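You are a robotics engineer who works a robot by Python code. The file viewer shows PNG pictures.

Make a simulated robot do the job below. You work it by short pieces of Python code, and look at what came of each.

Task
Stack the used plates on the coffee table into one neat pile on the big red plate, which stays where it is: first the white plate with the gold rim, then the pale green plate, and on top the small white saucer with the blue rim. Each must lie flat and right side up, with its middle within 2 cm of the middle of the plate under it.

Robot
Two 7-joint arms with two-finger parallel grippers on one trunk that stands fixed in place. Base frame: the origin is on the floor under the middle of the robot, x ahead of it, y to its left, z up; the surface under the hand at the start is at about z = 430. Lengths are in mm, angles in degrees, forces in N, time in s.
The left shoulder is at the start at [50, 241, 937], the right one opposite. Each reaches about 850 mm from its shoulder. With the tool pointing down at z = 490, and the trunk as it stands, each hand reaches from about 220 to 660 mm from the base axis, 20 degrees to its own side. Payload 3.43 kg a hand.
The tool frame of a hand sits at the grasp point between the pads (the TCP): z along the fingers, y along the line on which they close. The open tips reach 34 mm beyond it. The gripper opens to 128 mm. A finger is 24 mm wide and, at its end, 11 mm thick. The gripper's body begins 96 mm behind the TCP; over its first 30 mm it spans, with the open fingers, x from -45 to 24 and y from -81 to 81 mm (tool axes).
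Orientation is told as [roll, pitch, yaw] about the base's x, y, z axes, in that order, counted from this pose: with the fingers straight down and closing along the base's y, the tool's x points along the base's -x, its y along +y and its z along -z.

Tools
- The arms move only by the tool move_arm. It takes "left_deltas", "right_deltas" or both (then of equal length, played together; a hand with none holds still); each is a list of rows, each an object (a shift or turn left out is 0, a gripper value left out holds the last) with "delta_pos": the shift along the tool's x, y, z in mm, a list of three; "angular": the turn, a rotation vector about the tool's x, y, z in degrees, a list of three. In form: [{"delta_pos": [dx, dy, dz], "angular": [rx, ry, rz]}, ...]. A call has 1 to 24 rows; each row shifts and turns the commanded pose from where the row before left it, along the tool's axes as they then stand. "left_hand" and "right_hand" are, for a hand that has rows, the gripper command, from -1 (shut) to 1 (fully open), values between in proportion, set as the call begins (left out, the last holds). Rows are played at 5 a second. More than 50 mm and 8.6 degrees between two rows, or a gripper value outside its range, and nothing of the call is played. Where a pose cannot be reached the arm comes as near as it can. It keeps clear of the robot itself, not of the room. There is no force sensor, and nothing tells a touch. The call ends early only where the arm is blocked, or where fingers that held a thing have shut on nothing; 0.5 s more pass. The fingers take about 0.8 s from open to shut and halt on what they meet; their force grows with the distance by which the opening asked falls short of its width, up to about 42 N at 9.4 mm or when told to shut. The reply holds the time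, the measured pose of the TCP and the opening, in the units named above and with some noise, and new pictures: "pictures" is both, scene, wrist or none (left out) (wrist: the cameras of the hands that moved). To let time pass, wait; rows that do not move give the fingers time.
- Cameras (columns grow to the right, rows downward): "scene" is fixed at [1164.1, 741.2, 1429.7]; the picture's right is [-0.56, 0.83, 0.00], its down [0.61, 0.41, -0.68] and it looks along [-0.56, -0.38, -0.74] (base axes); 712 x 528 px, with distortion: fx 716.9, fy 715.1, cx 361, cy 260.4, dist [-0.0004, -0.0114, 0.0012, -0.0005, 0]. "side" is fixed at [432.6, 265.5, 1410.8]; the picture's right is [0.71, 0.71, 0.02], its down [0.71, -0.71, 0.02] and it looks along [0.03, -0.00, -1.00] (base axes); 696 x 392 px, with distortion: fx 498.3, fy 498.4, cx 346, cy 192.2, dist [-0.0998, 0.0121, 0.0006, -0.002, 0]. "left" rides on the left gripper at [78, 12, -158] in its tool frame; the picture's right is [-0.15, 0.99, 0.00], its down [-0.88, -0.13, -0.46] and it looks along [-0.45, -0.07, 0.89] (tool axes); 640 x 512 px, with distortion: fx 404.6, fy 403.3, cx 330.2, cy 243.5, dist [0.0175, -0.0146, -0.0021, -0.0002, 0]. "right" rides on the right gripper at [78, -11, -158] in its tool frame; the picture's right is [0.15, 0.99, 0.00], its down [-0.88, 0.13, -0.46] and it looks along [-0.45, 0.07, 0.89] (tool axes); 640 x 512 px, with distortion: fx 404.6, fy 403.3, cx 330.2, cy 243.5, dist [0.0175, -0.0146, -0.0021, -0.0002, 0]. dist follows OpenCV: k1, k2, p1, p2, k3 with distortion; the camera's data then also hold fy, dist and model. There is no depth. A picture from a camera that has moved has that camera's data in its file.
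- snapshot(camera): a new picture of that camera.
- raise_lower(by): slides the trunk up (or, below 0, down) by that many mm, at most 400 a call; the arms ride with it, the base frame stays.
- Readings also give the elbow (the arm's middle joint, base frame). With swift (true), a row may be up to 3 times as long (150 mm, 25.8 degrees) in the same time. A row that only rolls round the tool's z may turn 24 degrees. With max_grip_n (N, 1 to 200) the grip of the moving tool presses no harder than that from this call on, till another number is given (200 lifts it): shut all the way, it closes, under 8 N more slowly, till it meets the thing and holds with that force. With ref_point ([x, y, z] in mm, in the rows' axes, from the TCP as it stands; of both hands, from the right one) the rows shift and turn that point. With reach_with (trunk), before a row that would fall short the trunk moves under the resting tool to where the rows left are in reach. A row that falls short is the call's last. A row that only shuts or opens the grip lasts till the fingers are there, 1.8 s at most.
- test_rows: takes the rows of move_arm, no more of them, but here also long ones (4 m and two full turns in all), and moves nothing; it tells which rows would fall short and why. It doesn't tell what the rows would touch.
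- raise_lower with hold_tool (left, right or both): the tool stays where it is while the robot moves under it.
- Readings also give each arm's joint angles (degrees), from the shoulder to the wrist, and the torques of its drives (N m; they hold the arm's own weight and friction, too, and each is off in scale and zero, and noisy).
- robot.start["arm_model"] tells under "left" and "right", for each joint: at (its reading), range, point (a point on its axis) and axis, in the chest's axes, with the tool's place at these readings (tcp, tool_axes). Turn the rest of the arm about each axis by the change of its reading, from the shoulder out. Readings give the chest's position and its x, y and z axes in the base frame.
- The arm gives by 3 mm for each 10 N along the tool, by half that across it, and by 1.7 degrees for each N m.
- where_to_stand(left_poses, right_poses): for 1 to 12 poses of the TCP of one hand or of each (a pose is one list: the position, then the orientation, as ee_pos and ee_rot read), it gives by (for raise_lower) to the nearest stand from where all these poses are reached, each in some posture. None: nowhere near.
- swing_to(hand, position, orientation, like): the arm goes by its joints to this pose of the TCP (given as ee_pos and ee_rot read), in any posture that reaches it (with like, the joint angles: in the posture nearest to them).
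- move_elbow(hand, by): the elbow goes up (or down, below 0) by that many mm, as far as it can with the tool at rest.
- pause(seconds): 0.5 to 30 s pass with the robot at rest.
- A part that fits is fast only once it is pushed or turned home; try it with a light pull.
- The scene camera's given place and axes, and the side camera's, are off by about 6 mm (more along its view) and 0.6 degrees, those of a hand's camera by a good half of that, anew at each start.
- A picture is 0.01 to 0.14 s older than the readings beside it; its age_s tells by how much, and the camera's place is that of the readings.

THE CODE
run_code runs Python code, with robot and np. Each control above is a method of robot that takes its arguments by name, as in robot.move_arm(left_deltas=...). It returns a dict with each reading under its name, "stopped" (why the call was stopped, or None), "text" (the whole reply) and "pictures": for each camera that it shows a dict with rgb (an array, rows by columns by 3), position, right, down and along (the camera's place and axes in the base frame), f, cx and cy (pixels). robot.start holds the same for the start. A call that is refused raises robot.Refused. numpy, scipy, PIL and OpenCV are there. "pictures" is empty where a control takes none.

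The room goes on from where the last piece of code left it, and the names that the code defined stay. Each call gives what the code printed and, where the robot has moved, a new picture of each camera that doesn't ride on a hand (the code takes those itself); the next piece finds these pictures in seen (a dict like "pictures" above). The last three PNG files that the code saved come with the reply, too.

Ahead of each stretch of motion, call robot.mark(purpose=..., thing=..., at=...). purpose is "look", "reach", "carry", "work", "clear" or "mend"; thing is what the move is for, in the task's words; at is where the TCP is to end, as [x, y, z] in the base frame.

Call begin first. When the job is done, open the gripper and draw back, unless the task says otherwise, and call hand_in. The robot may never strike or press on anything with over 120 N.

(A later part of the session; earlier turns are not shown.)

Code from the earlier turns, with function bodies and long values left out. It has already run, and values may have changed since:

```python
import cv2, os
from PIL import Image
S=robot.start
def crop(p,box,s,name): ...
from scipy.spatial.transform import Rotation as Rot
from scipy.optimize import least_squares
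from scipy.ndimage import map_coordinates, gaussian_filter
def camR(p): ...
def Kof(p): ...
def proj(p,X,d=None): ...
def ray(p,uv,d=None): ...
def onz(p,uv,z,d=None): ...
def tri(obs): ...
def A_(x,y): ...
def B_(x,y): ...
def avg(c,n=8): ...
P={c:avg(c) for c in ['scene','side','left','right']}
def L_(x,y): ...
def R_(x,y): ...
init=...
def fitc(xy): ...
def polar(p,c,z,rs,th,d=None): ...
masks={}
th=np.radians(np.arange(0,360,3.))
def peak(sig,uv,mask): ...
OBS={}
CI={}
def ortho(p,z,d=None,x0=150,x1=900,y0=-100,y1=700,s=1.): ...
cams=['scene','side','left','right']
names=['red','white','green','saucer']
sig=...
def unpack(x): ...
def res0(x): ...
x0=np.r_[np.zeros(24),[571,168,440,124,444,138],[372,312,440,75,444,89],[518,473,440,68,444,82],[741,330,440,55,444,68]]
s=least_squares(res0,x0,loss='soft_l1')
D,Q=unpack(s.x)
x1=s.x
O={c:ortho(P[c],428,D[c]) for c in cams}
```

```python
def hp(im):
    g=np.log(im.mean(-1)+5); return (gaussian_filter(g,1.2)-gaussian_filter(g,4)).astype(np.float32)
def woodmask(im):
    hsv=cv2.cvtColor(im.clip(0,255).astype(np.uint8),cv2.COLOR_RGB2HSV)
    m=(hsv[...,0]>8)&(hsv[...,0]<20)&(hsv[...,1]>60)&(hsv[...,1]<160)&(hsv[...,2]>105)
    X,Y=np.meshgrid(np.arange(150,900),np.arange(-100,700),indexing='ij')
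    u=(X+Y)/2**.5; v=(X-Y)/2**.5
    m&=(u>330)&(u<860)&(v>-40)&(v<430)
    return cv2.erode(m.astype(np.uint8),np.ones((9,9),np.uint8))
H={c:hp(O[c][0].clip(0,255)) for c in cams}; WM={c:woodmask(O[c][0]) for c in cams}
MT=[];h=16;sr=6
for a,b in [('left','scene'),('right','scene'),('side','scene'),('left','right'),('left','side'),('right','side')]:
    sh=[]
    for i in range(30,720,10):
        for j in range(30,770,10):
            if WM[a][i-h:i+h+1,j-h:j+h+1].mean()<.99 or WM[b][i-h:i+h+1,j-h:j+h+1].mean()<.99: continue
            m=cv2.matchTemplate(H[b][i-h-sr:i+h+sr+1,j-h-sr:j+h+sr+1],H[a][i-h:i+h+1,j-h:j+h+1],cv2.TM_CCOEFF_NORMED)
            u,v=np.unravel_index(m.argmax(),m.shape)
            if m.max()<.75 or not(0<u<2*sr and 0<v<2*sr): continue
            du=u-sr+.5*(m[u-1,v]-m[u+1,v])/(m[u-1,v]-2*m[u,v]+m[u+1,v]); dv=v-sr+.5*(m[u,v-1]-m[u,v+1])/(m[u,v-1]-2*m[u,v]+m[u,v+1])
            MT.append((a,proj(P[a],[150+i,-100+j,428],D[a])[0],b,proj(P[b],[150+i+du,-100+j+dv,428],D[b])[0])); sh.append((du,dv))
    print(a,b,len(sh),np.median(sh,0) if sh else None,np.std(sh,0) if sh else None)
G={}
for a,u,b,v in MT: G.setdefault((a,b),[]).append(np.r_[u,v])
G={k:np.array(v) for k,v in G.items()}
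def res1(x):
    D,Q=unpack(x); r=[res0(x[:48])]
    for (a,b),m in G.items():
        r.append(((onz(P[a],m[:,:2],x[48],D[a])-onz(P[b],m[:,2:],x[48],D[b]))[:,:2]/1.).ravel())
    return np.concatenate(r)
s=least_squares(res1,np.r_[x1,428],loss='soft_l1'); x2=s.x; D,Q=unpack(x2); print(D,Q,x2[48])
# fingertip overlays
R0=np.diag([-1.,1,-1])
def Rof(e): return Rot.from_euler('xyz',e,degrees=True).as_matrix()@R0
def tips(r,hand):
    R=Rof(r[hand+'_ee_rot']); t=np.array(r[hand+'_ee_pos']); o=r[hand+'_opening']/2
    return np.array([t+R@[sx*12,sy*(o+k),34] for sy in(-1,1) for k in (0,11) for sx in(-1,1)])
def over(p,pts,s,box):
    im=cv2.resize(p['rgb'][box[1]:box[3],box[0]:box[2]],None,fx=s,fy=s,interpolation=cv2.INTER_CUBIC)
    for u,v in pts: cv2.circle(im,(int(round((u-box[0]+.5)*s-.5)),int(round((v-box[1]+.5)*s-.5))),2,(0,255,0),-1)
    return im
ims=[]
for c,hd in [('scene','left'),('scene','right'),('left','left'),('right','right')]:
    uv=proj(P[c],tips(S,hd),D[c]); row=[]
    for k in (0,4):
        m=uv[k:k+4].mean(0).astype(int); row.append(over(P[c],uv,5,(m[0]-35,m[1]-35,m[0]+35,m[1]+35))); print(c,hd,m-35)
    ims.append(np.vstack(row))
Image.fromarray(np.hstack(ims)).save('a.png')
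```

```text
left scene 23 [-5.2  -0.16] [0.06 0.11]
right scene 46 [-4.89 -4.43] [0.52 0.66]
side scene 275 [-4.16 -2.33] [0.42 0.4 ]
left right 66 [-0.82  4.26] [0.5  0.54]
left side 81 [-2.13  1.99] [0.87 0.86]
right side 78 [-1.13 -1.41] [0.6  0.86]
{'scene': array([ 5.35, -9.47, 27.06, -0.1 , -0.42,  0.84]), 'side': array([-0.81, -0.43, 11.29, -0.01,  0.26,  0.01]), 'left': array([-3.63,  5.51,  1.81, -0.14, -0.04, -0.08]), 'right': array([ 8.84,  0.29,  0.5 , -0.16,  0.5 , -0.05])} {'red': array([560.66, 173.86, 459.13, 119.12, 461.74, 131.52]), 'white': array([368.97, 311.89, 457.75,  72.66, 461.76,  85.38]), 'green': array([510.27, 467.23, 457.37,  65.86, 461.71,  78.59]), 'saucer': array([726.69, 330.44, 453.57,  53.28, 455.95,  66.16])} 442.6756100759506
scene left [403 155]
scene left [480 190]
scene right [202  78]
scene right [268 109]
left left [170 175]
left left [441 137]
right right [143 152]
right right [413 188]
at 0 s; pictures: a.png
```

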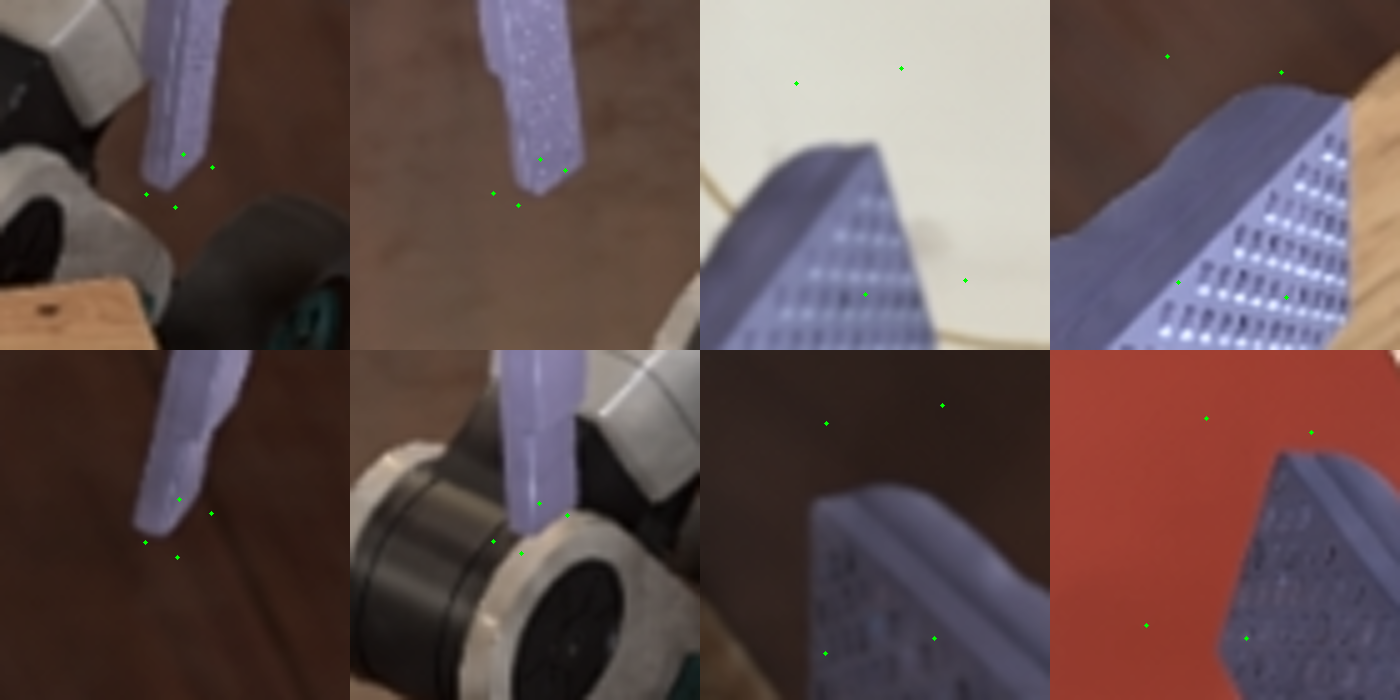

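```python
def T_(o,x,y): return (o[0]+(x%350+.5)/5-.5,o[1]+(y%350+.5)/5-.5)
# pad corners at the tips: (camera, hand, sx, sy, pixel)
FT=[('scene','right',-1,-1,T_((202,78),540,196)),('scene','right',1,-1,T_((202,78),585,165)),
('scene','left',-1,-1,T_((403,155),168,191)),('scene','left',1,-1,T_((403,155),205,155)),('scene','left',-1,1,T_((480,190),133,529)),
('left','left',1,-1,T_((170,175),876,141)),('left','left',-1,-1,L_(592,732)),('left','left',1,1,T_((441,137),812,499)),('left','left',-1,1,L_(1331,640)),
('right','right',1,-1,T_((143,152),1352,100)),('right','right',-1,-1,R_(70,645)),('right','right',1,1,T_((413,188),1279,452)),('right','right',-1,1,T_((413,188),1219,648))]
def tp(r,hand,v): return np.array(r[hand+'_ee_pos'])+Rof(r[hand+'_ee_rot'])@np.array(v,float)
def rob(e): return np.sign(e)*np.sqrt(2*(np.sqrt(1+e*e)-1))
def res2(x):
    D,Q=unpack(x); r=[D[c]/sig[c] for c in cams]; sc=Q['red'][3]/122
    for (c,n,k),q in OBS.items():
        cx,cy,z1,r1,z2,r2=Q[n]; z,rr=(z1,r1) if k=='ring' else (z2,r2)
        r.append(rob((np.linalg.norm(onz(P[c],q,z,D[c])[:,:2]-[cx,cy],axis=1)-rr)/.5/sc))
    for (a,b),m in G.items():
        r.append(rob(((onz(P[a],m[:,:2],x[48],D[a])-onz(P[b],m[:,2:],x[48],D[b]))[:,:2]/1./sc).ravel()))
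    r.append([(x[50]-34)/.7,x[51]/1.])
    for c,hd,sx,sy,uv in FT:
        r.append((proj(P[c],tp(S,hd,[x[51]+sx*x[49],sy*64,x[50]]),D[c])[0]-uv)/.8)
    return np.concatenate(r)
s=least_squares(res2,np.r_[x1,432,11,34,0]); x3=s.x; D,Q=unpack(x3); print(D,Q,x3[48:]); print(s.fun[-26:]*.8)
C=np.linalg.inv(s.jac.T@s.jac); print('sd',np.sqrt(np.diag(C))[[24,25,26,30,31,48,49,50]])
# side profile of the fingers in the plane x=+w
out=[]
for c in ['left','right']:
  for sy in (-1,1):
    ys=np.arange(-5,30,.1); zs=np.arange(40,-70,-.1); Z,Y=np.meshgrid(zs,ys,indexing='ij')
    X=np.array(S[c+'_ee_pos'])+np.c_[np.full(Z.size,x3[49]),sy*(64+Y.ravel()),Z.ravel()]@Rof(S[c+'_ee_rot']).T
    uv=proj(P[c],X,D[c]).reshape(*Z.shape,2).astype(np.float32); im=cv2.remap(P[c]['rgb'],uv[...,0],uv[...,1],cv2.INTER_CUBIC)
    im=(255*(im/255.)**.7).astype(np.uint8)
    for y in (0,5,10,15,20): im[::4,int((y+5)*10)]=(0,255,0)
    for z in range(34,-70,-10): im[int((40-z)*10),::4]=(0,255,0)
    out.append(im)
Image.fromarray(np.hstack(out)).save('a.png')
zt=x3[48]
for c,pts in [('side',[B_(70,104),B_(200,103),B_(620,106),B_(1000,112),B_(1130,115)]),('scene',[A_(1040,92),A_(1085,205),A_(1140,365),A_(1205,550),A_(1285,780),A_(1372,1030)])]:
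    X=onz(P[c],pts,zt,D[c]); print(c,np.c_[(X[:,0]+X[:,1]),(X[:,0]-X[:,1])].T/2**.5)
for n in names: print(n,(Q[n][0]+Q[n][1])/2**.5,(Q[n][0]-Q[n][1])/2**.5,Q[n][2]-zt,Q[n][4]-zt,np.degrees(np.arctan2(Q[n][4]-Q[n][2],Q[n][5]-Q[n][3])))
```

```text
{'scene': array([ 7.45, -0.29, -0.73, -0.1 , -0.23,  1.04]), 'side': array([-1.02,  1.47, -2.16, -0.  ,  0.26,  0.29]), 'left': array([-1.91, -1.24,  2.88, -0.1 , -0.15,  0.18]), 'right': array([ 1.11, -1.71,  1.42, -0.19,  0.36,  0.21])} {'red': array([565.91, 170.12, 443.98, 122.75, 446.67, 135.52]), 'white': array([367.67, 311.4 , 442.55,  74.87, 446.68,  87.99]), 'green': array([512.47, 472.18, 442.16,  67.86, 446.63,  80.98]), 'saucer': array([736.18, 332.32, 438.23,  54.91, 440.68,  68.18])} [427.02  11.74  33.75  -0.72]
[-0.   -0.76  0.12 -1.17  0.82 -0.53  0.55 -0.9  -0.06 -1.75  0.66 -0.32  1.02 -0.13 -0.25  0.69 -0.91 -1.37  0.52 -0.06  0.41  0.69 -0.35 -0.36
 -1.12  0.84]
sd [0.88 0.26 0.81 0.86 0.18 0.82 0.15 0.66]
side [[327.93 392.32 600.31 791.99 859.18]
 [-49.82 -50.45 -50.54 -50.53 -50.4 ]]
scene [[330.36 412.43 518.01 627.68 748.25 862.98]
 [-48.92 -51.28 -50.34 -49.98 -49.27 -48.65]]
red 520.4476560462805 279.8632318173418 16.96279552861182 19.653787683754615 11.897561913183587
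white 480.17665893265786 39.787090118166155 15.535685250818233 19.664951730744235 17.478708381956388
green 696.2487598466095 28.487441804682902 15.145467813333596 19.611912896624972 18.803777051710124
saucer 755.5437069218676 285.57815485315615 11.213961754891272 13.668804940130315 10.484365492386333
at 0 s; pictures: a.png
```

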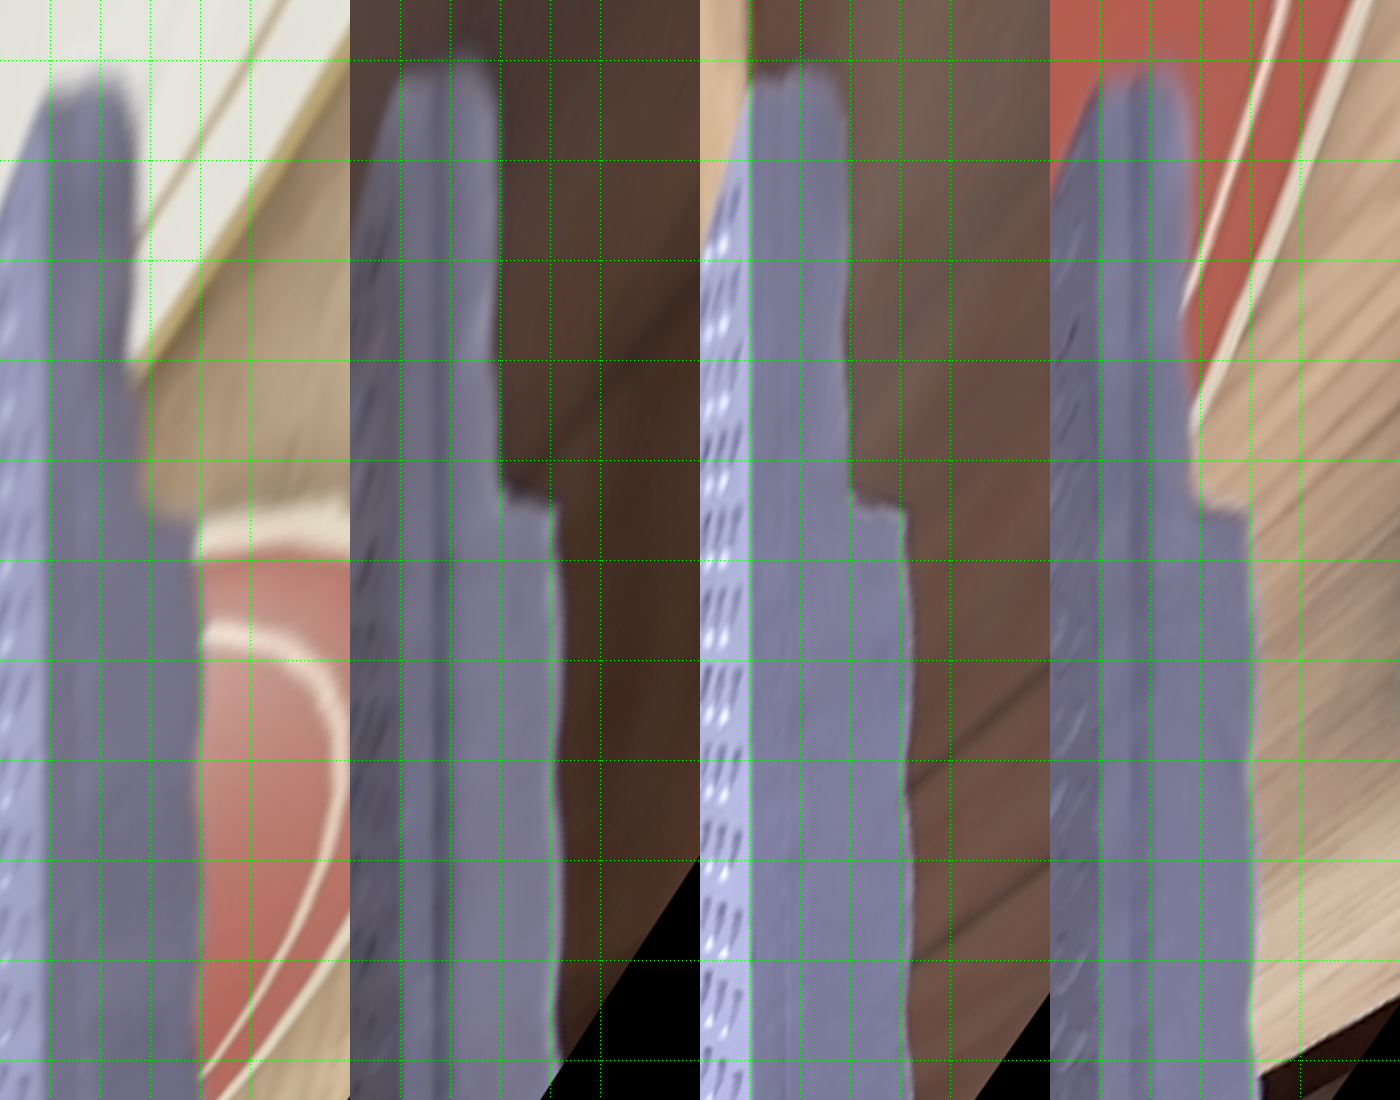

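```python
def C_(x,y): return (110+(x+.5)/3-.5,(y+.5)/3-.5)
def E_(x,y): return (200+(x+.5)/4-.5,(y+.5)/4-.5)
print('housing right',onz(P['side'],[C_(432,733),C_(508,812)],735+110,D['side'])-S['right_ee_pos'])
def onplane(p,uv,X0,n,d=None):
    c,v=ray(p,uv,d); return c+v*(((np.array(X0)-c)@n)/(v@n))[:,None]
print(onplane(P['scene'],[E_(968,497),E_(968,530),E_(1275,618),E_(1270,655),E_(985,445),E_(1288,565)],np.array(S['left_ee_pos'])+[24,0,0],np.array([1.,0,0]),D['scene'])-S['left_ee_pos'])
# cone-unwrapped views: where does the slope meet the floor
def cone(p,n,d,rs,th):
    cx,cy,z1,r1,z2,r2=Q[n]; z=z2+(rs-r2)*(z2-z1)/(r2-r1)
    X=np.stack([cx+np.outer(np.cos(th),rs),cy+np.outer(np.sin(th),rs),np.tile(z,(len(th),1))],-1)
    uv=proj(p,X.reshape(-1,3),d).reshape(len(th),len(rs),2).astype(np.float32)
    return cv2.remap(p['img'].astype(np.float32),uv[...,0],uv[...,1],cv2.INTER_CUBIC)
rows=[]
for n in names:
    row=[]
    r0=round(Q[n][5]/10)*10-70
    for c in ['scene','left','right']:
        rs=np.arange(r0,r0+80,.2); im=cone(P[c],n,D[c],rs,np.radians(np.arange(0,360,1.)))
        m=np.median(im[:,100:250].reshape(-1,3),0); im=((im-m)*2.5+128).clip(0,255).astype(np.uint8)
        for k in range(0,400,50): im[:8,k]=(0,255,0); cv2.putText(im,str(int(r0+k/5)),(k,20),0,.4,(0,255,0))
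        row.append(im)
    rows.append(np.hstack(row))
Image.fromarray(np.vstack(rows)).save('a.png')
def Rg(az,al):
    az,al=np.radians([az,al]); z=np.array([np.cos(az)*np.cos(al),np.sin(az)*np.cos(al),-np.sin(al)]); x=np.array([np.sin(az),-np.cos(az),0]); return np.c_[x,np.cross(z,x),z]
def eul(R): return Rot.from_matrix(R@R0.T).as_euler('xyz',degrees=True)
def rows_of(p0,R0_,poses):
    rows=[];p,R=np.array(p0,float),R0_
    for q,Rq in poses:
        rows.append({'delta_pos':[float(v) for v in R.T@(q-p)],'angular':[float(v) for v in Rot.from_matrix(R.T@Rq).as_rotvec(degrees=True)]}); p,R=np.array(q,float),Rq
    return rows
R=Rg(-45,21); print(R,eul(R))
print(robot.test_rows(left_deltas=rows_of(S['left_ee_pos'],Rof(S['left_ee_rot']),[(np.array([255,425,480.]),R),(np.array([293,386,460.]),R),(np.array([293,386,510.]),R),(np.array([490,245,510.]),R),(np.array([490,245,472.]),R),(np.array([400,560,490.]),Rg(-30,22))]))['text'])
```

```text
housing right [[-18.96  66.11 109.9 ]
 [ 22.87  65.31 109.9 ]]
[[ 24.   -64.82 112.01]
 [ 24.   -63.16  97.38]
 [ 24.    62.48 114.16]
 [ 24.    63.69  97.64]
 [ 24.   -60.42 137.43]
 [ 24.    62.89 138.15]]
[[-0.71 -0.25  0.66]
 [-0.71  0.25 -0.66]
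 [ 0.   -0.93 -0.36]] [-69.   0.  45.]
every row is in reach
at 0 s; pictures: scene, side, a.png
```

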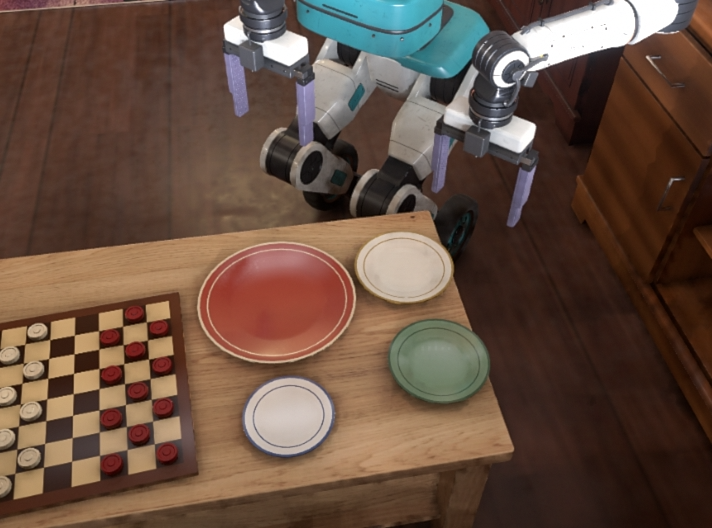

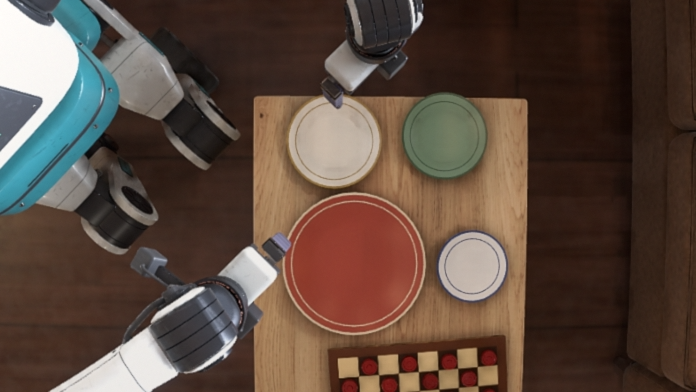

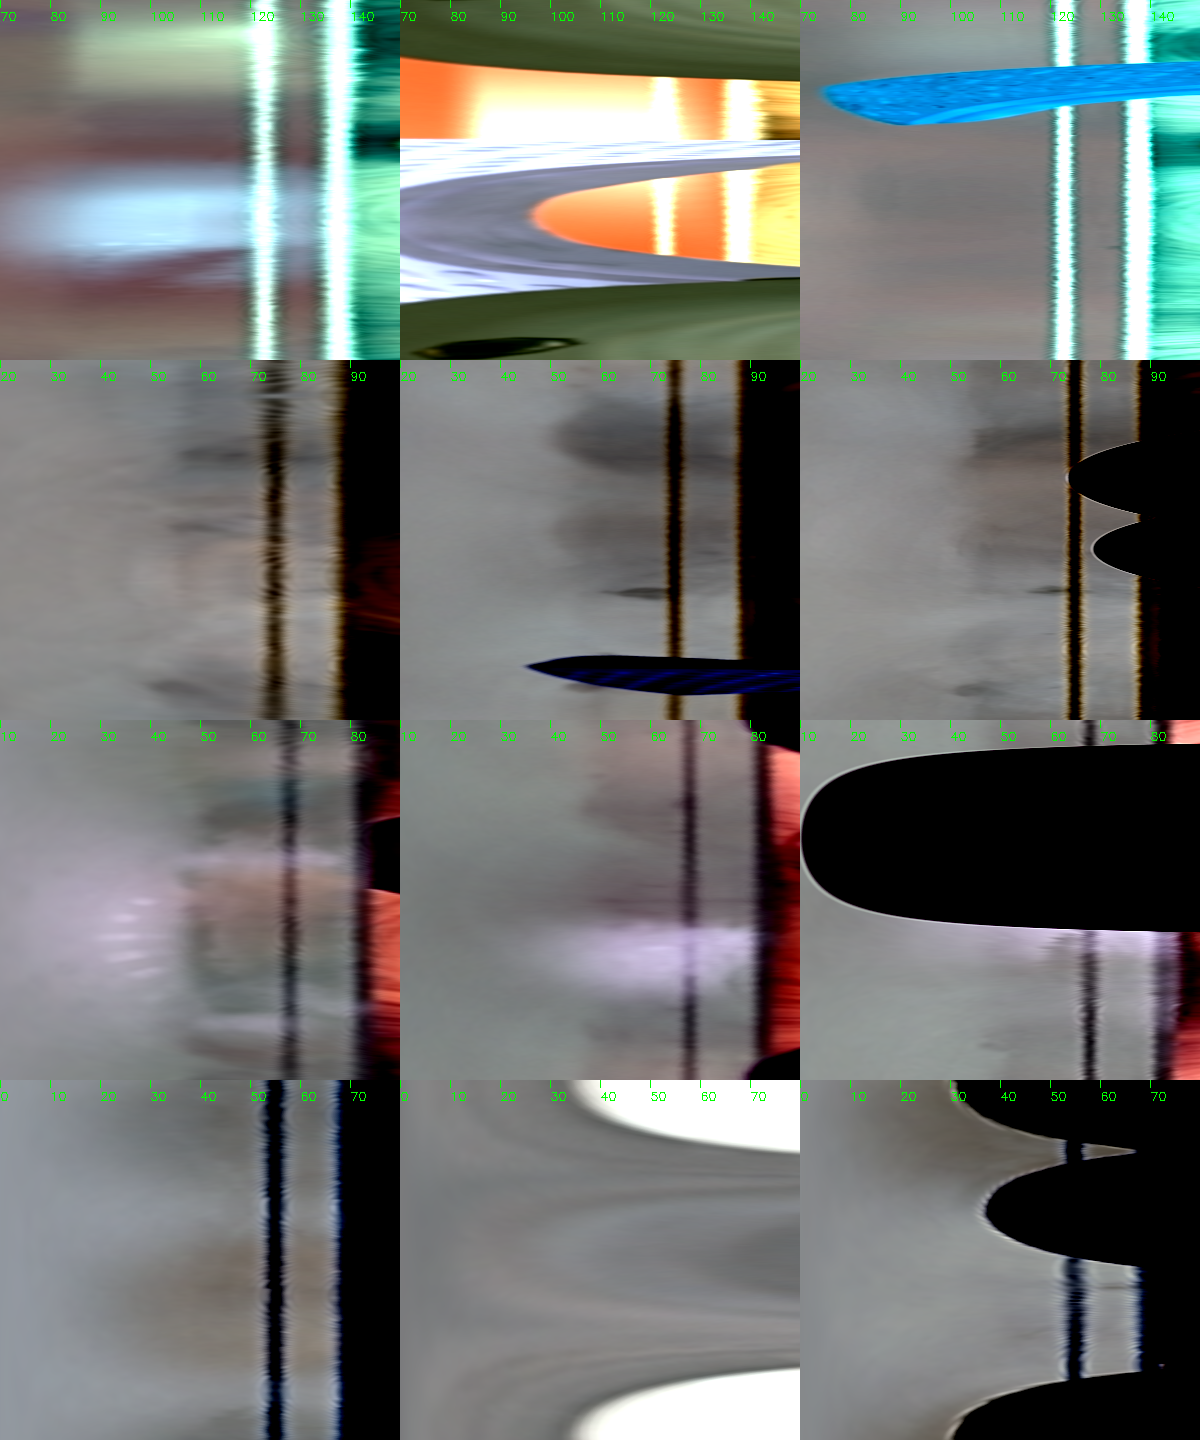

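```python
print('cabinet foot',onz(P['scene'],[(575,207),(640,310),(705,415),(572,143)],0,D['scene']))
from scipy.interpolate import CubicSpline, PchipInterpolator
from scipy.spatial.transform import Slerp
AM=S['arm_model']['left']
def fk(q,chest=S['chest position']):
    R=np.eye(3); t=np.zeros(3); pts=[]
    for a,p,d in zip(AM['axis'],AM['point'],np.array(q)-AM['at']):
        p=np.array(p); pts.append(R@p+t); Ri=Rot.from_rotvec(np.array(a)/np.linalg.norm(a)*np.radians(d)).as_matrix()
        t=t+R@(p-Ri@p); R=R@Ri
    return R@AM['tcp']+t+chest,R@np.array(AM['tool_axes']).T,np.array(pts)+chest
def ik(p,R,q0):
    lo,hi=np.array(AM['range']).T
    def f(q):
        a,b,_=fk(q); return np.r_[a-p,Rot.from_matrix(b@R.T).as_rotvec(degrees=True)*4,(q-q0)*.02]
    s=least_squares(f,np.clip(q0,lo+.1,hi-.1),bounds=(lo,hi)); return s.x,np.linalg.norm(s.fun[:6])
def bez(ctrl,t):
    c=[np.array(a,float) for a in ctrl]
    while len(c)>1: c=[(1-t)*a+t*b for a,b in zip(c,c[1:])]
    return c[0]
def ease(t): return .35*t+.65*(3*t*t-2*t**3)
def path(ctrl,Ra,Rb,n,t0=0.,t1=1.):
    sl=Slerp([0,1],Rot.from_matrix([Ra,Rb])); ts=np.linspace(0,1,200); pp=np.array([bez(ctrl,t) for t in ts]); L=np.r_[0,np.cumsum(np.linalg.norm(np.diff(pp,axis=0),axis=1)+1e-9)]; L/=L[-1]
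    out=[]
    for k in range(1,n+1):
        e=ease(k/n); out.append((bez(ctrl,np.interp(e,L,ts)),sl(np.clip((e-t0)/(t1-t0),0,1)).as_matrix()))
    return out
cur={'p':np.array(S['left_ee_pos']),'R':Rof(S['left_ee_rot']),'r':S}
def show(r):
    print('t',r['clock'],'stop',r['stopped'],'pos',r['left_ee_pos'],'rot',r['left_ee_rot'],'open',r['left_opening'],'\n q',r['left_joint angles'],'tau',r['left_joint torques'],'elbow',r['left_elbow'],'chest',r['chest position'])
def go(poses,opening=None,**kw):
    rows=rows_of(cur['p'],cur['R'],poses)
    if opening is not None: kw['left_hand']=float(opening/64-1)
    r=robot.move_arm(left_deltas=rows,**kw); cur.update(p=np.array(poses[-1][0],float),R=poses[-1][1],r=r); print('aim',cur['p'],eul(cur['R'])); show(r); return r
def preview(poses):
    q=np.array(cur['r']['left_joint angles']); rows=rows_of(cur['p'],cur['R'],poses)
    for (p,R),row in zip(poses,rows):
        q,e=ik(p,R,q); pts=fk(q)[2]; print(p.round(),q.round(),round(e,1),'elb',pts[3].round(),'wr',pts[5].round(),round(np.linalg.norm(row['delta_pos']),1),round(np.linalg.norm(row['angular']),1))
    print(robot.test_rows(left_deltas=rows)['text'])
def hdir(az): return np.array([np.cos(np.radians(az)),np.sin(np.radians(az)),0])
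def byL(c,r,z,az,al,o):
    R=Rg(az,al); return np.array([c[0],c[1],z])-r*hdir(az)-R@[0,o/2,34],R
pg,Rw=byL(Q['white'],76,438.2,-45,21,22); pre=pg-35*Rw[:,2]
pa=path([cur['p'],[280,425,600],pre-50*Rw[:,2]+[0,0,15],pre],cur['R'],Rw,14,0,.95)
print(pg,pre); preview(pa)
```

```text
cabinet foot [[-481.46  399.57    0.  ]
 [-214.23  693.97    0.  ]
 [  -1.05  925.15    0.  ]
 [-761.28  268.85    0.  ]]
[294.27 384.8  460.65] [271.17 407.9  473.2 ]
[332. 417. 663.] [  6.  98. -19. 121.  92. -73.  30.] 0.0 elb [ 64. 550. 975.] wr [327. 427. 899.] 7.7 2.9
[325. 418. 654.] [  9. 104. -28. 121.  97. -62.  28.] 0.0 elb [  56.  545. 1004.] wr [314. 442. 888.] 11.5 4.4
[316. 420. 642.] [ 12. 108. -38. 121. 103. -52.  23.] 0.0 elb [  47.  541. 1021.] wr [296. 461. 874.] 14.7 5.6
[306. 422. 628.] [ 16. 110. -48. 120. 110. -43.  16.] 0.0 elb [  37.  538. 1029.] wr [275. 483. 854.] 17.2 6.6
[296. 423. 612.] [ 20. 110. -59. 118. 121. -36.   5.] 0.0 elb [  27.  539. 1026.] wr [251. 505. 828.] 19.1 7.3
[287. 425. 594.] [ 27. 109. -72. 115. 135. -32. -10.] 0.0 elb [  17.  541. 1014.] wr [226. 527. 798.] 20.4 7.8
[277. 427. 575.] [ 36. 107. -86. 110. 152. -31. -28.] 0.0 elb [  8. 544. 996.] wr [200. 546. 764.] 21.0 8.0
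[270. 428. 556.] [  55.  105. -108.  105.  164.  -34.  -41.] 0.0 elb [ -4. 547. 967.] wr [175. 561. 726.] 21.0 8.0
[264. 428. 536.] [  89.  107. -141.   99.  164.  -40.  -43.] 0.0 elb [-31. 542. 923.] wr [152. 571. 687.] 20.4 7.8
[260. 426. 517.] [  95.  111. -147.   98.  164.  -41.  -42.] 22.4 elb [-47. 536. 912.] wr [137. 570. 677.] 19.1 7.3
[260. 423. 501.] [  96.  113. -147.  100.  164.  -40.  -40.] 49.3 elb [-59. 532. 910.] wr [127. 566. 677.] 17.2 6.6
[263. 418. 487.] [  96.  115. -147.  101.  164.  -39.  -38.] 72.0 elb [-68. 528. 908.] wr [121. 561. 677.] 14.6 5.6
[267. 412. 478.] [  96.  115. -147.  102.  164.  -38.  -36.] 86.1 elb [-70. 527. 908.] wr [122. 556. 678.] 11.5 3.1
[271. 408. 473.] [  96.  114. -147.  103.  164.  -36.  -36.] 90.6 elb [-64. 530. 909.] wr [128. 551. 679.] 7.7 0.0
every row is in reach
at 0 s; pictures: scene, side
```

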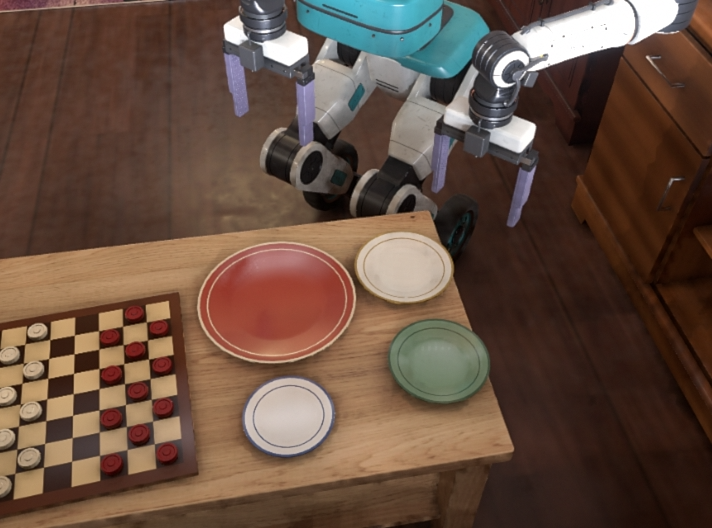

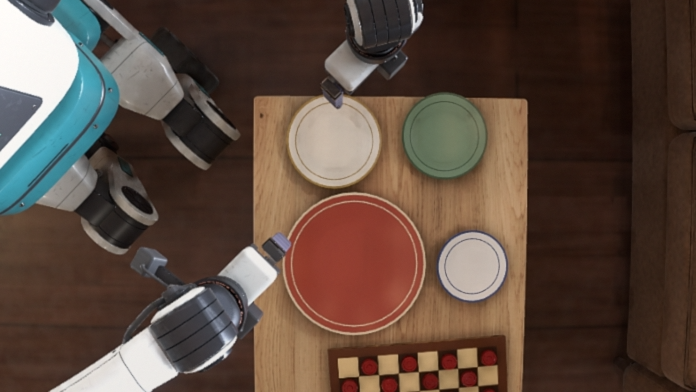

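```python
rng=np.random.default_rng(0); lo,hi=np.array(AM['range']).T
for nm,p,R in [('white',pre,Rw),('red',np.array([490,245,472.]),Rw),('green',np.array([430,520,462.]),Rg(-30,22))]:
    sols=[]
    for k in range(40):
        q,e=ik(p,R,rng.uniform(lo,hi))
        if e<1: sols.append(np.r_[q,fk(q)[2][3]])
    sols=np.array(sols); print(nm); print(sols[np.lexsort((sols[:,2],sols[:,5]>0))][::2].round())
```

```text
white
[[  40.   75. -129.   77. -127.  -68.  -87.  100.  537.  857.]
 [  12.   78.  -93.   77. -138.  -63.  -82.   66.  540.  854.]
 [ -34.   70.  -29.   77. -164.  -56.  -67.   -2.  530.  833.]
 [ -32.   25.   34.   77.  112.  -77.  -21.  -82.  382.  693.]
 [ -11.    7.   63.   77.   78. -104.  -19.   -1.  298.  636.]
 [  -5.    5.   71.   77.   70. -110.  -20.   27.  286.  631.]
 [ 160.  105.  129.   77. -151.  -58.  -74.   28.  537.  844.]
 [  51.   72. -145.   77.   60.   72.   90.  123.  533.  857.]
 [ -42.   59.   -7.   77.   -6.   55.  127.  -44.  508.  806.]
 [ -42.   48.    7.   77.  -27.   58.  140.  -74.  475.  774.]
 [ 170.  103.  115.   77.   34.   60.  103.   42.  539.  848.]
 [ 170.  103.  115.   77.   34.   60.  103.   42.  539.  848.]
 [ 148.  109.  147.   77.   19.   56.  111.    5.  532.  836.]
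 [ 148.  109.  147.   77.   19.   56.  111.    5.  532.  835.]]
red
[[  70.   45. -147.   77.  -96.  -51.  -90.  257.  452.  843.]
 [  62.   51. -131.   77. -107.  -43.  -88.  226.  472.  828.]
 [  52.   54. -114.   77. -119.  -36.  -84.  198.  483.  812.]
 [  34.   56.  -86.   77. -144.  -28.  -70.  156.  489.  782.]
 [  23.   55.  -68.   77. -164.  -25.  -57.  132.  485.  762.]
 [  23.   55.  -68.   77. -164.  -25.  -57.  132.  485.  762.]
 [  -1.   36.  -18.   77.  121.  -36.   -9.   63.  421.  684.]
 [  -3.   17.    9.   77.   90.  -55.   -1.   54.  334.  641.]
 [   2.    1.   29.   77.   71.  -72.   -4.   79.  259.  629.]
 [  19.  -15.   61.   77.   43.  -92.  -17.  155.  179.  653.]
 [  65.   49. -137.   77.   77.   46.   91.  238.  465.  834.]
 [  49.   55. -109.   77.   56.   35.   98.  190.  486.  806.]
 [  46.   56. -104.   77.   52.   33.  100.  182.  487.  801.]
 [  36.   56.  -88.   77.   38.   29.  108.  159.  489.  785.]
 [  17.   53.  -59.   77.    3.   25.  132.  118.  479.  750.]
 [  32.  -19.   82.   77. -155.   99.  152.  209.  159.  685.]
 [  70.   -1.  147.   77.  143.   95.  109.  334.  246.  814.]]
green
[[  51.   57. -147.   44. -102.  -72.  -63.  177.  495.  812.]
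 [  51.   57. -147.   44. -102.  -72.  -63.  177.  495.  812.]
 [  36.   63. -110.   44. -127.  -64.  -59.  137.  509.  806.]
 [  12.   62.  -59.   44. -162.  -57.  -48.   92.  507.  781.]
 [  -2.   52.  -15.   44.  157.  -57.  -32.   60.  481.  740.]
 [  -2.   40.   14.   44.  123.  -65.  -22.   59.  445.  703.]
 [  -1.   37.   23.   44.  113.  -68.  -20.   64.  433.  693.]
 [   6.   28.   46.   44.   86.  -79.  -18.   91.  399.  673.]
 [  33.   21.  104.   44.   17. -100.  -34.  200.  371.  699.]
 [  25.   64.  -88.   44.   38.   60.  125.  116.  511.  797.]
 [  19.   63.  -75.   44.   30.   58.  128.  105.  510.  791.]
 [   2.   57.  -34.   44.   -3.   56.  141.   72.  496.  761.]
 [  20.   21.   77.   44. -131.   93.  157.  150.  371.  674.]
 [  51.   32.  147.   44.  143.   96.  126.  237.  417.  763.]]
at 0 s; pictures: none, as the robot has not moved
```

```python
robot.mark(purpose='reach',thing='white plate with the gold rim',at=[float(v) for v in pg])
r=go(pa,opening=22,pictures='wrist')
W1=avg('left'); r1=r
crop(W1,(0,0,640,512),2,'a.png')
```

```text
aim [271.17 407.9  473.2 ] [-69.   0.  45.]
t 3.7 stop None pos [271.0, 407.3, 473.4] rot [-69.2, -0.2, 45.0] open 22.5 
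 q [-26.4, 18.5, 42.3, 77.3, 102.2, -85.2, -18.4] tau [-1.23, 6.56, 2.9, 4.42, 0.89, -0.2, 0.09] elbow [-68.2, 351.3, 669.9] chest [-1.0, 0.7, 937.4]
at 4 s; pictures: scene, side, a.png
```

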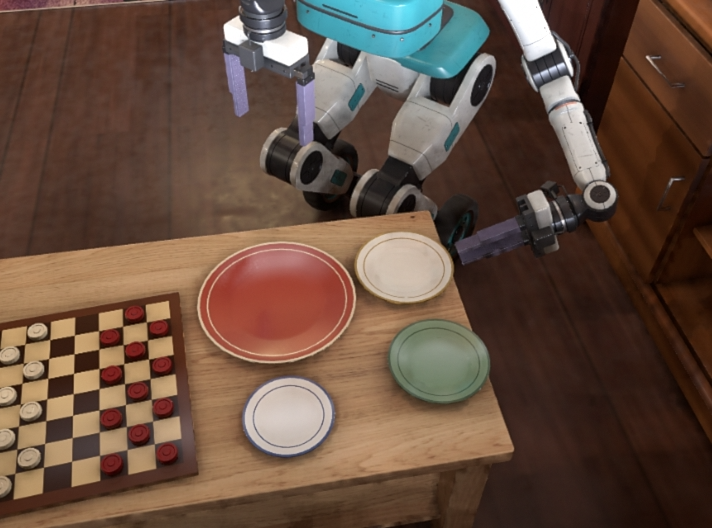

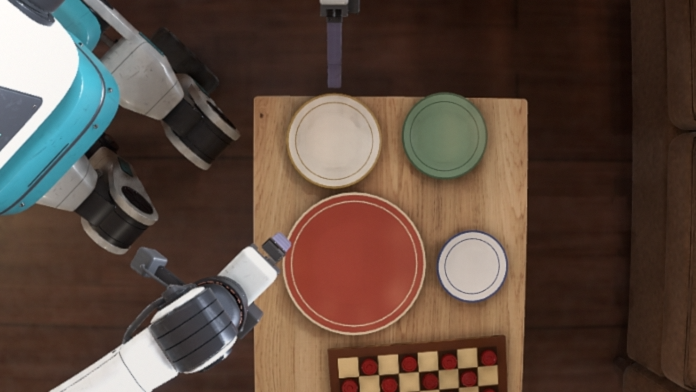

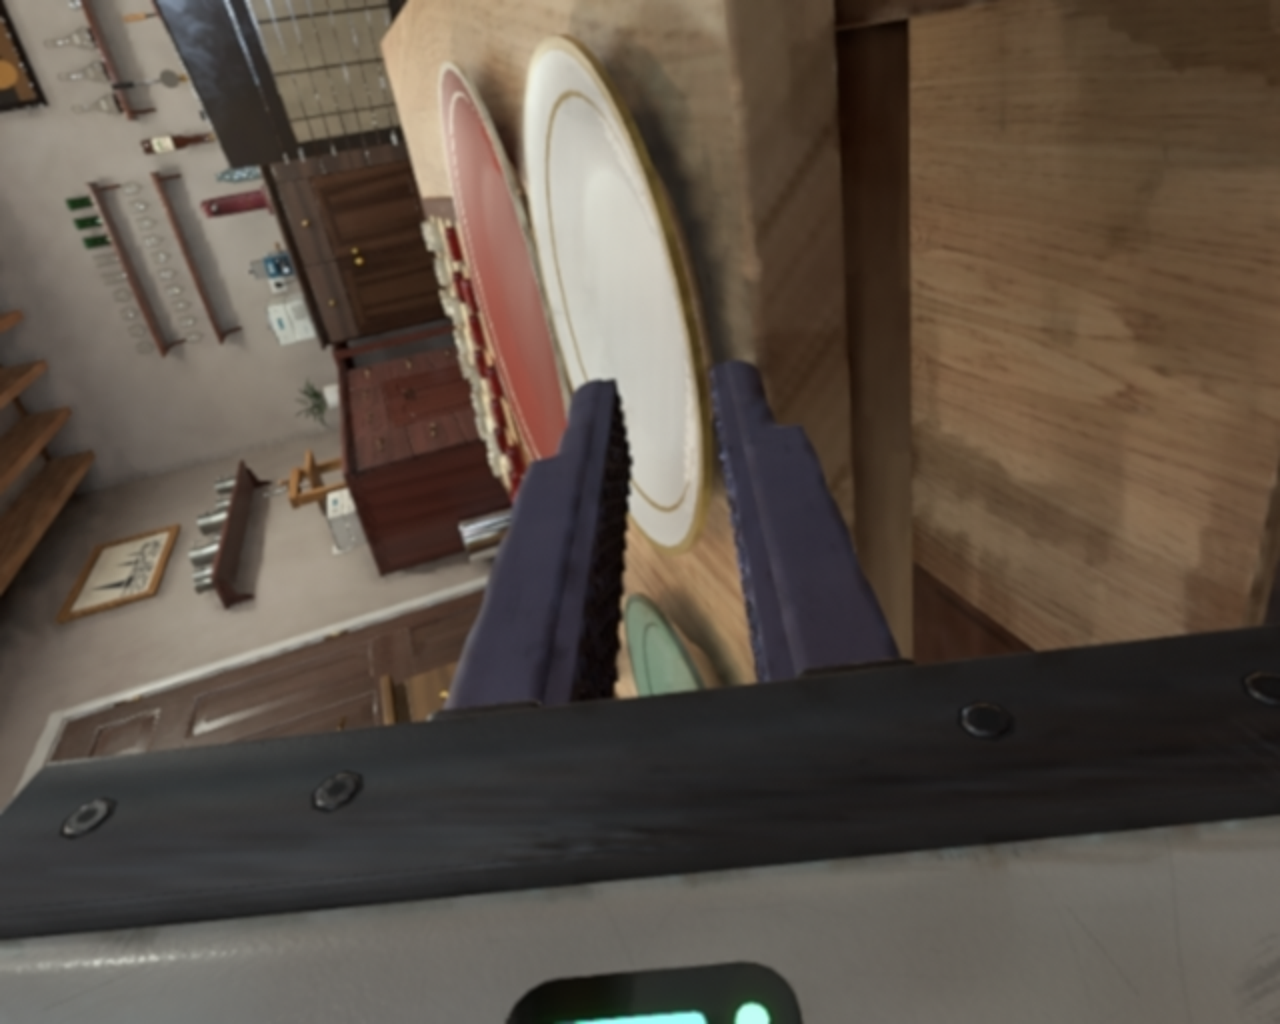

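```python
def circ(c,z,r,n=120):
    t=np.linspace(0,2*np.pi,n,endpoint=False); return np.c_[c[0]+r*np.cos(t),c[1]+r*np.sin(t),np.full(n,z)]
def uv2(u,v,z): return np.c_[(u+v)/2**.5,(u-v)/2**.5,z+0*u]
def over2(p,sets,s,box,g=.75):
    im=cv2.resize(p['rgb'][box[1]:box[3],box[0]:box[2]],None,fx=s,fy=s,interpolation=cv2.INTER_CUBIC); im=(255*(im/255.)**g).astype(np.uint8)
    for pts,col in sets:
        for u,v in pts:
            if abs(u)<3000 and abs(v)<3000: cv2.circle(im,(int(round((u-box[0]+.5)*s-.5)),int(round((v-box[1]+.5)*s-.5))),1,col,-1)
    return im
q=Q['white']; d=D['left']; us=np.arange(330,600,4.)
sets=[(proj(W1,circ(q,q[2],q[3]),d),(255,0,0)),(proj(W1,circ(q,q[4],q[5]),d),(255,0,0)),(proj(W1,circ(q,443.4,90.5),d),(0,255,255)),(proj(W1,uv2(us,-50.3,427),d),(0,255,0)),(proj(W1,tips(r1,'left'),d),(0,255,0)),(proj(W1,circ(Q['red'],Q['red'][2],Q['red'][3]),d),(0,0,255))]
Image.fromarray(over2(W1,sets,5,(200,0,440,290))).save('a.png')
Image.fromarray(over2(W1,sets,12,(310,130,410,230))).save('b.png')
```

```text
at 4 s; pictures: a.png, b.png
```

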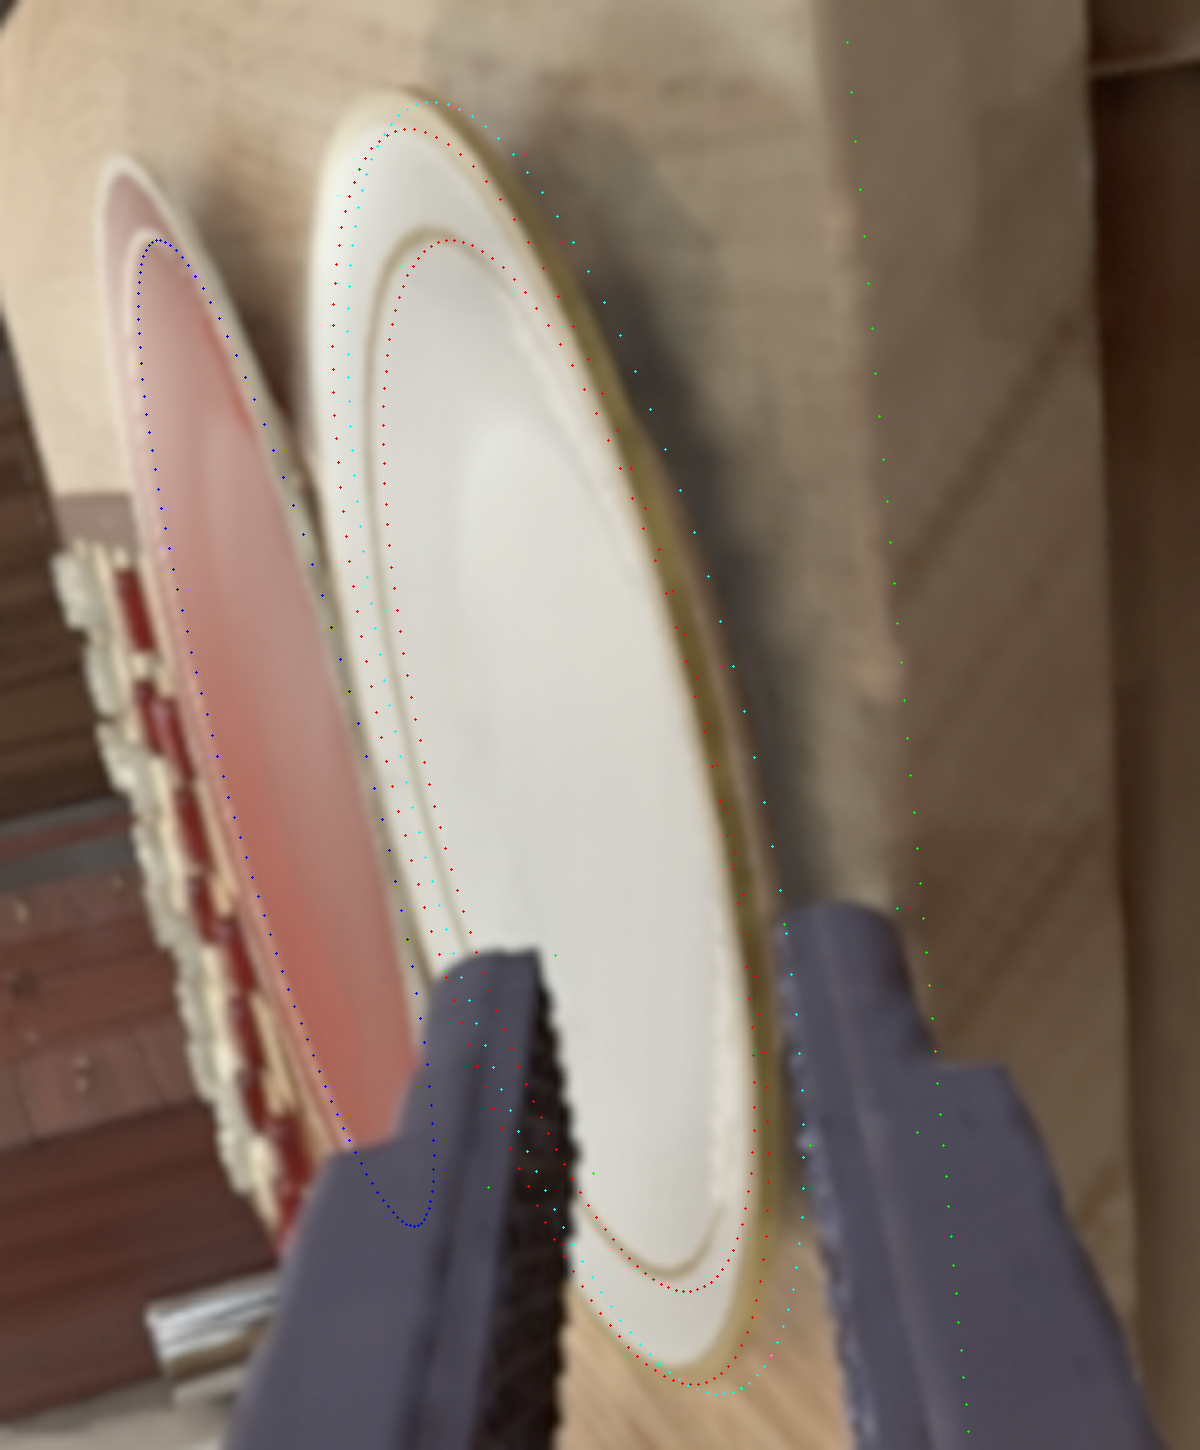

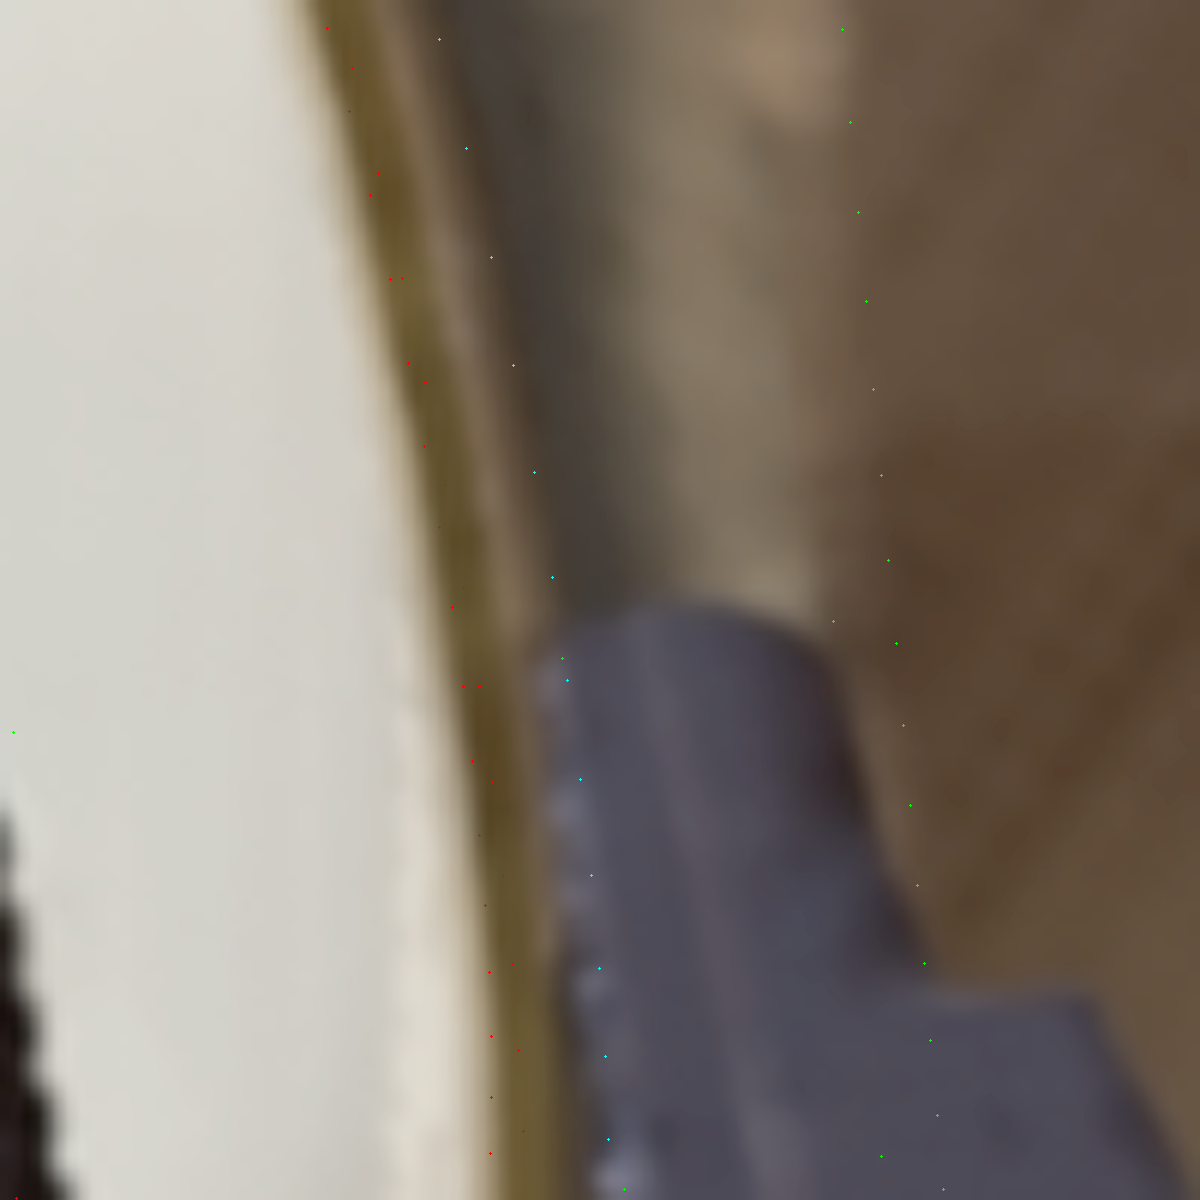

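```python
pg,Rw=byL(Q['white'],73.5,437.0,-45,21,22)
ps=[byL(Q['white'],97,444.8,-45,21,22),byL(Q['white'],86,440.6,-45,21,22),byL(Q['white'],78,438.2,-45,21,22),(pg,Rw)]
r2=go(ps)
W2=avg('left')
def wsets(W,r,q,d):
    return [(proj(W,circ(q,q[2],q[3]),d),(255,0,0)),(proj(W,circ(q,q[4],q[5]),d),(255,0,0)),(proj(W,uv2(np.arange(330,860,4.),-50.3,427),d),(0,255,0)),(proj(W,tips(r,'left'),d),(0,255,0)),(proj(W,circ(Q['red'],Q['red'][2],Q['red'][3]),d),(0,0,255))]
Image.fromarray(over2(W2,wsets(W2,r2,Q['white'],D['left']),4,(180,0,480,330))).save('a.png')
```

```text
aim [296.04 383.03 459.45] [-69.   0.  45.]
t 5.0 stop None pos [295.3, 385.2, 463.5] rot [-68.9, -0.1, 45.0] open 22.0 
 q [-23.9, 16.7, 39.2, 78.0, 99.5, -82.0, -17.5] tau [1.04, 3.64, 0.52, 3.82, 0.24, 0.22, -0.03] elbow [-53.1, 343.2, 662.1] chest [-1.3, 0.5, 937.4]
at 5 s; pictures: scene, side, a.png
```

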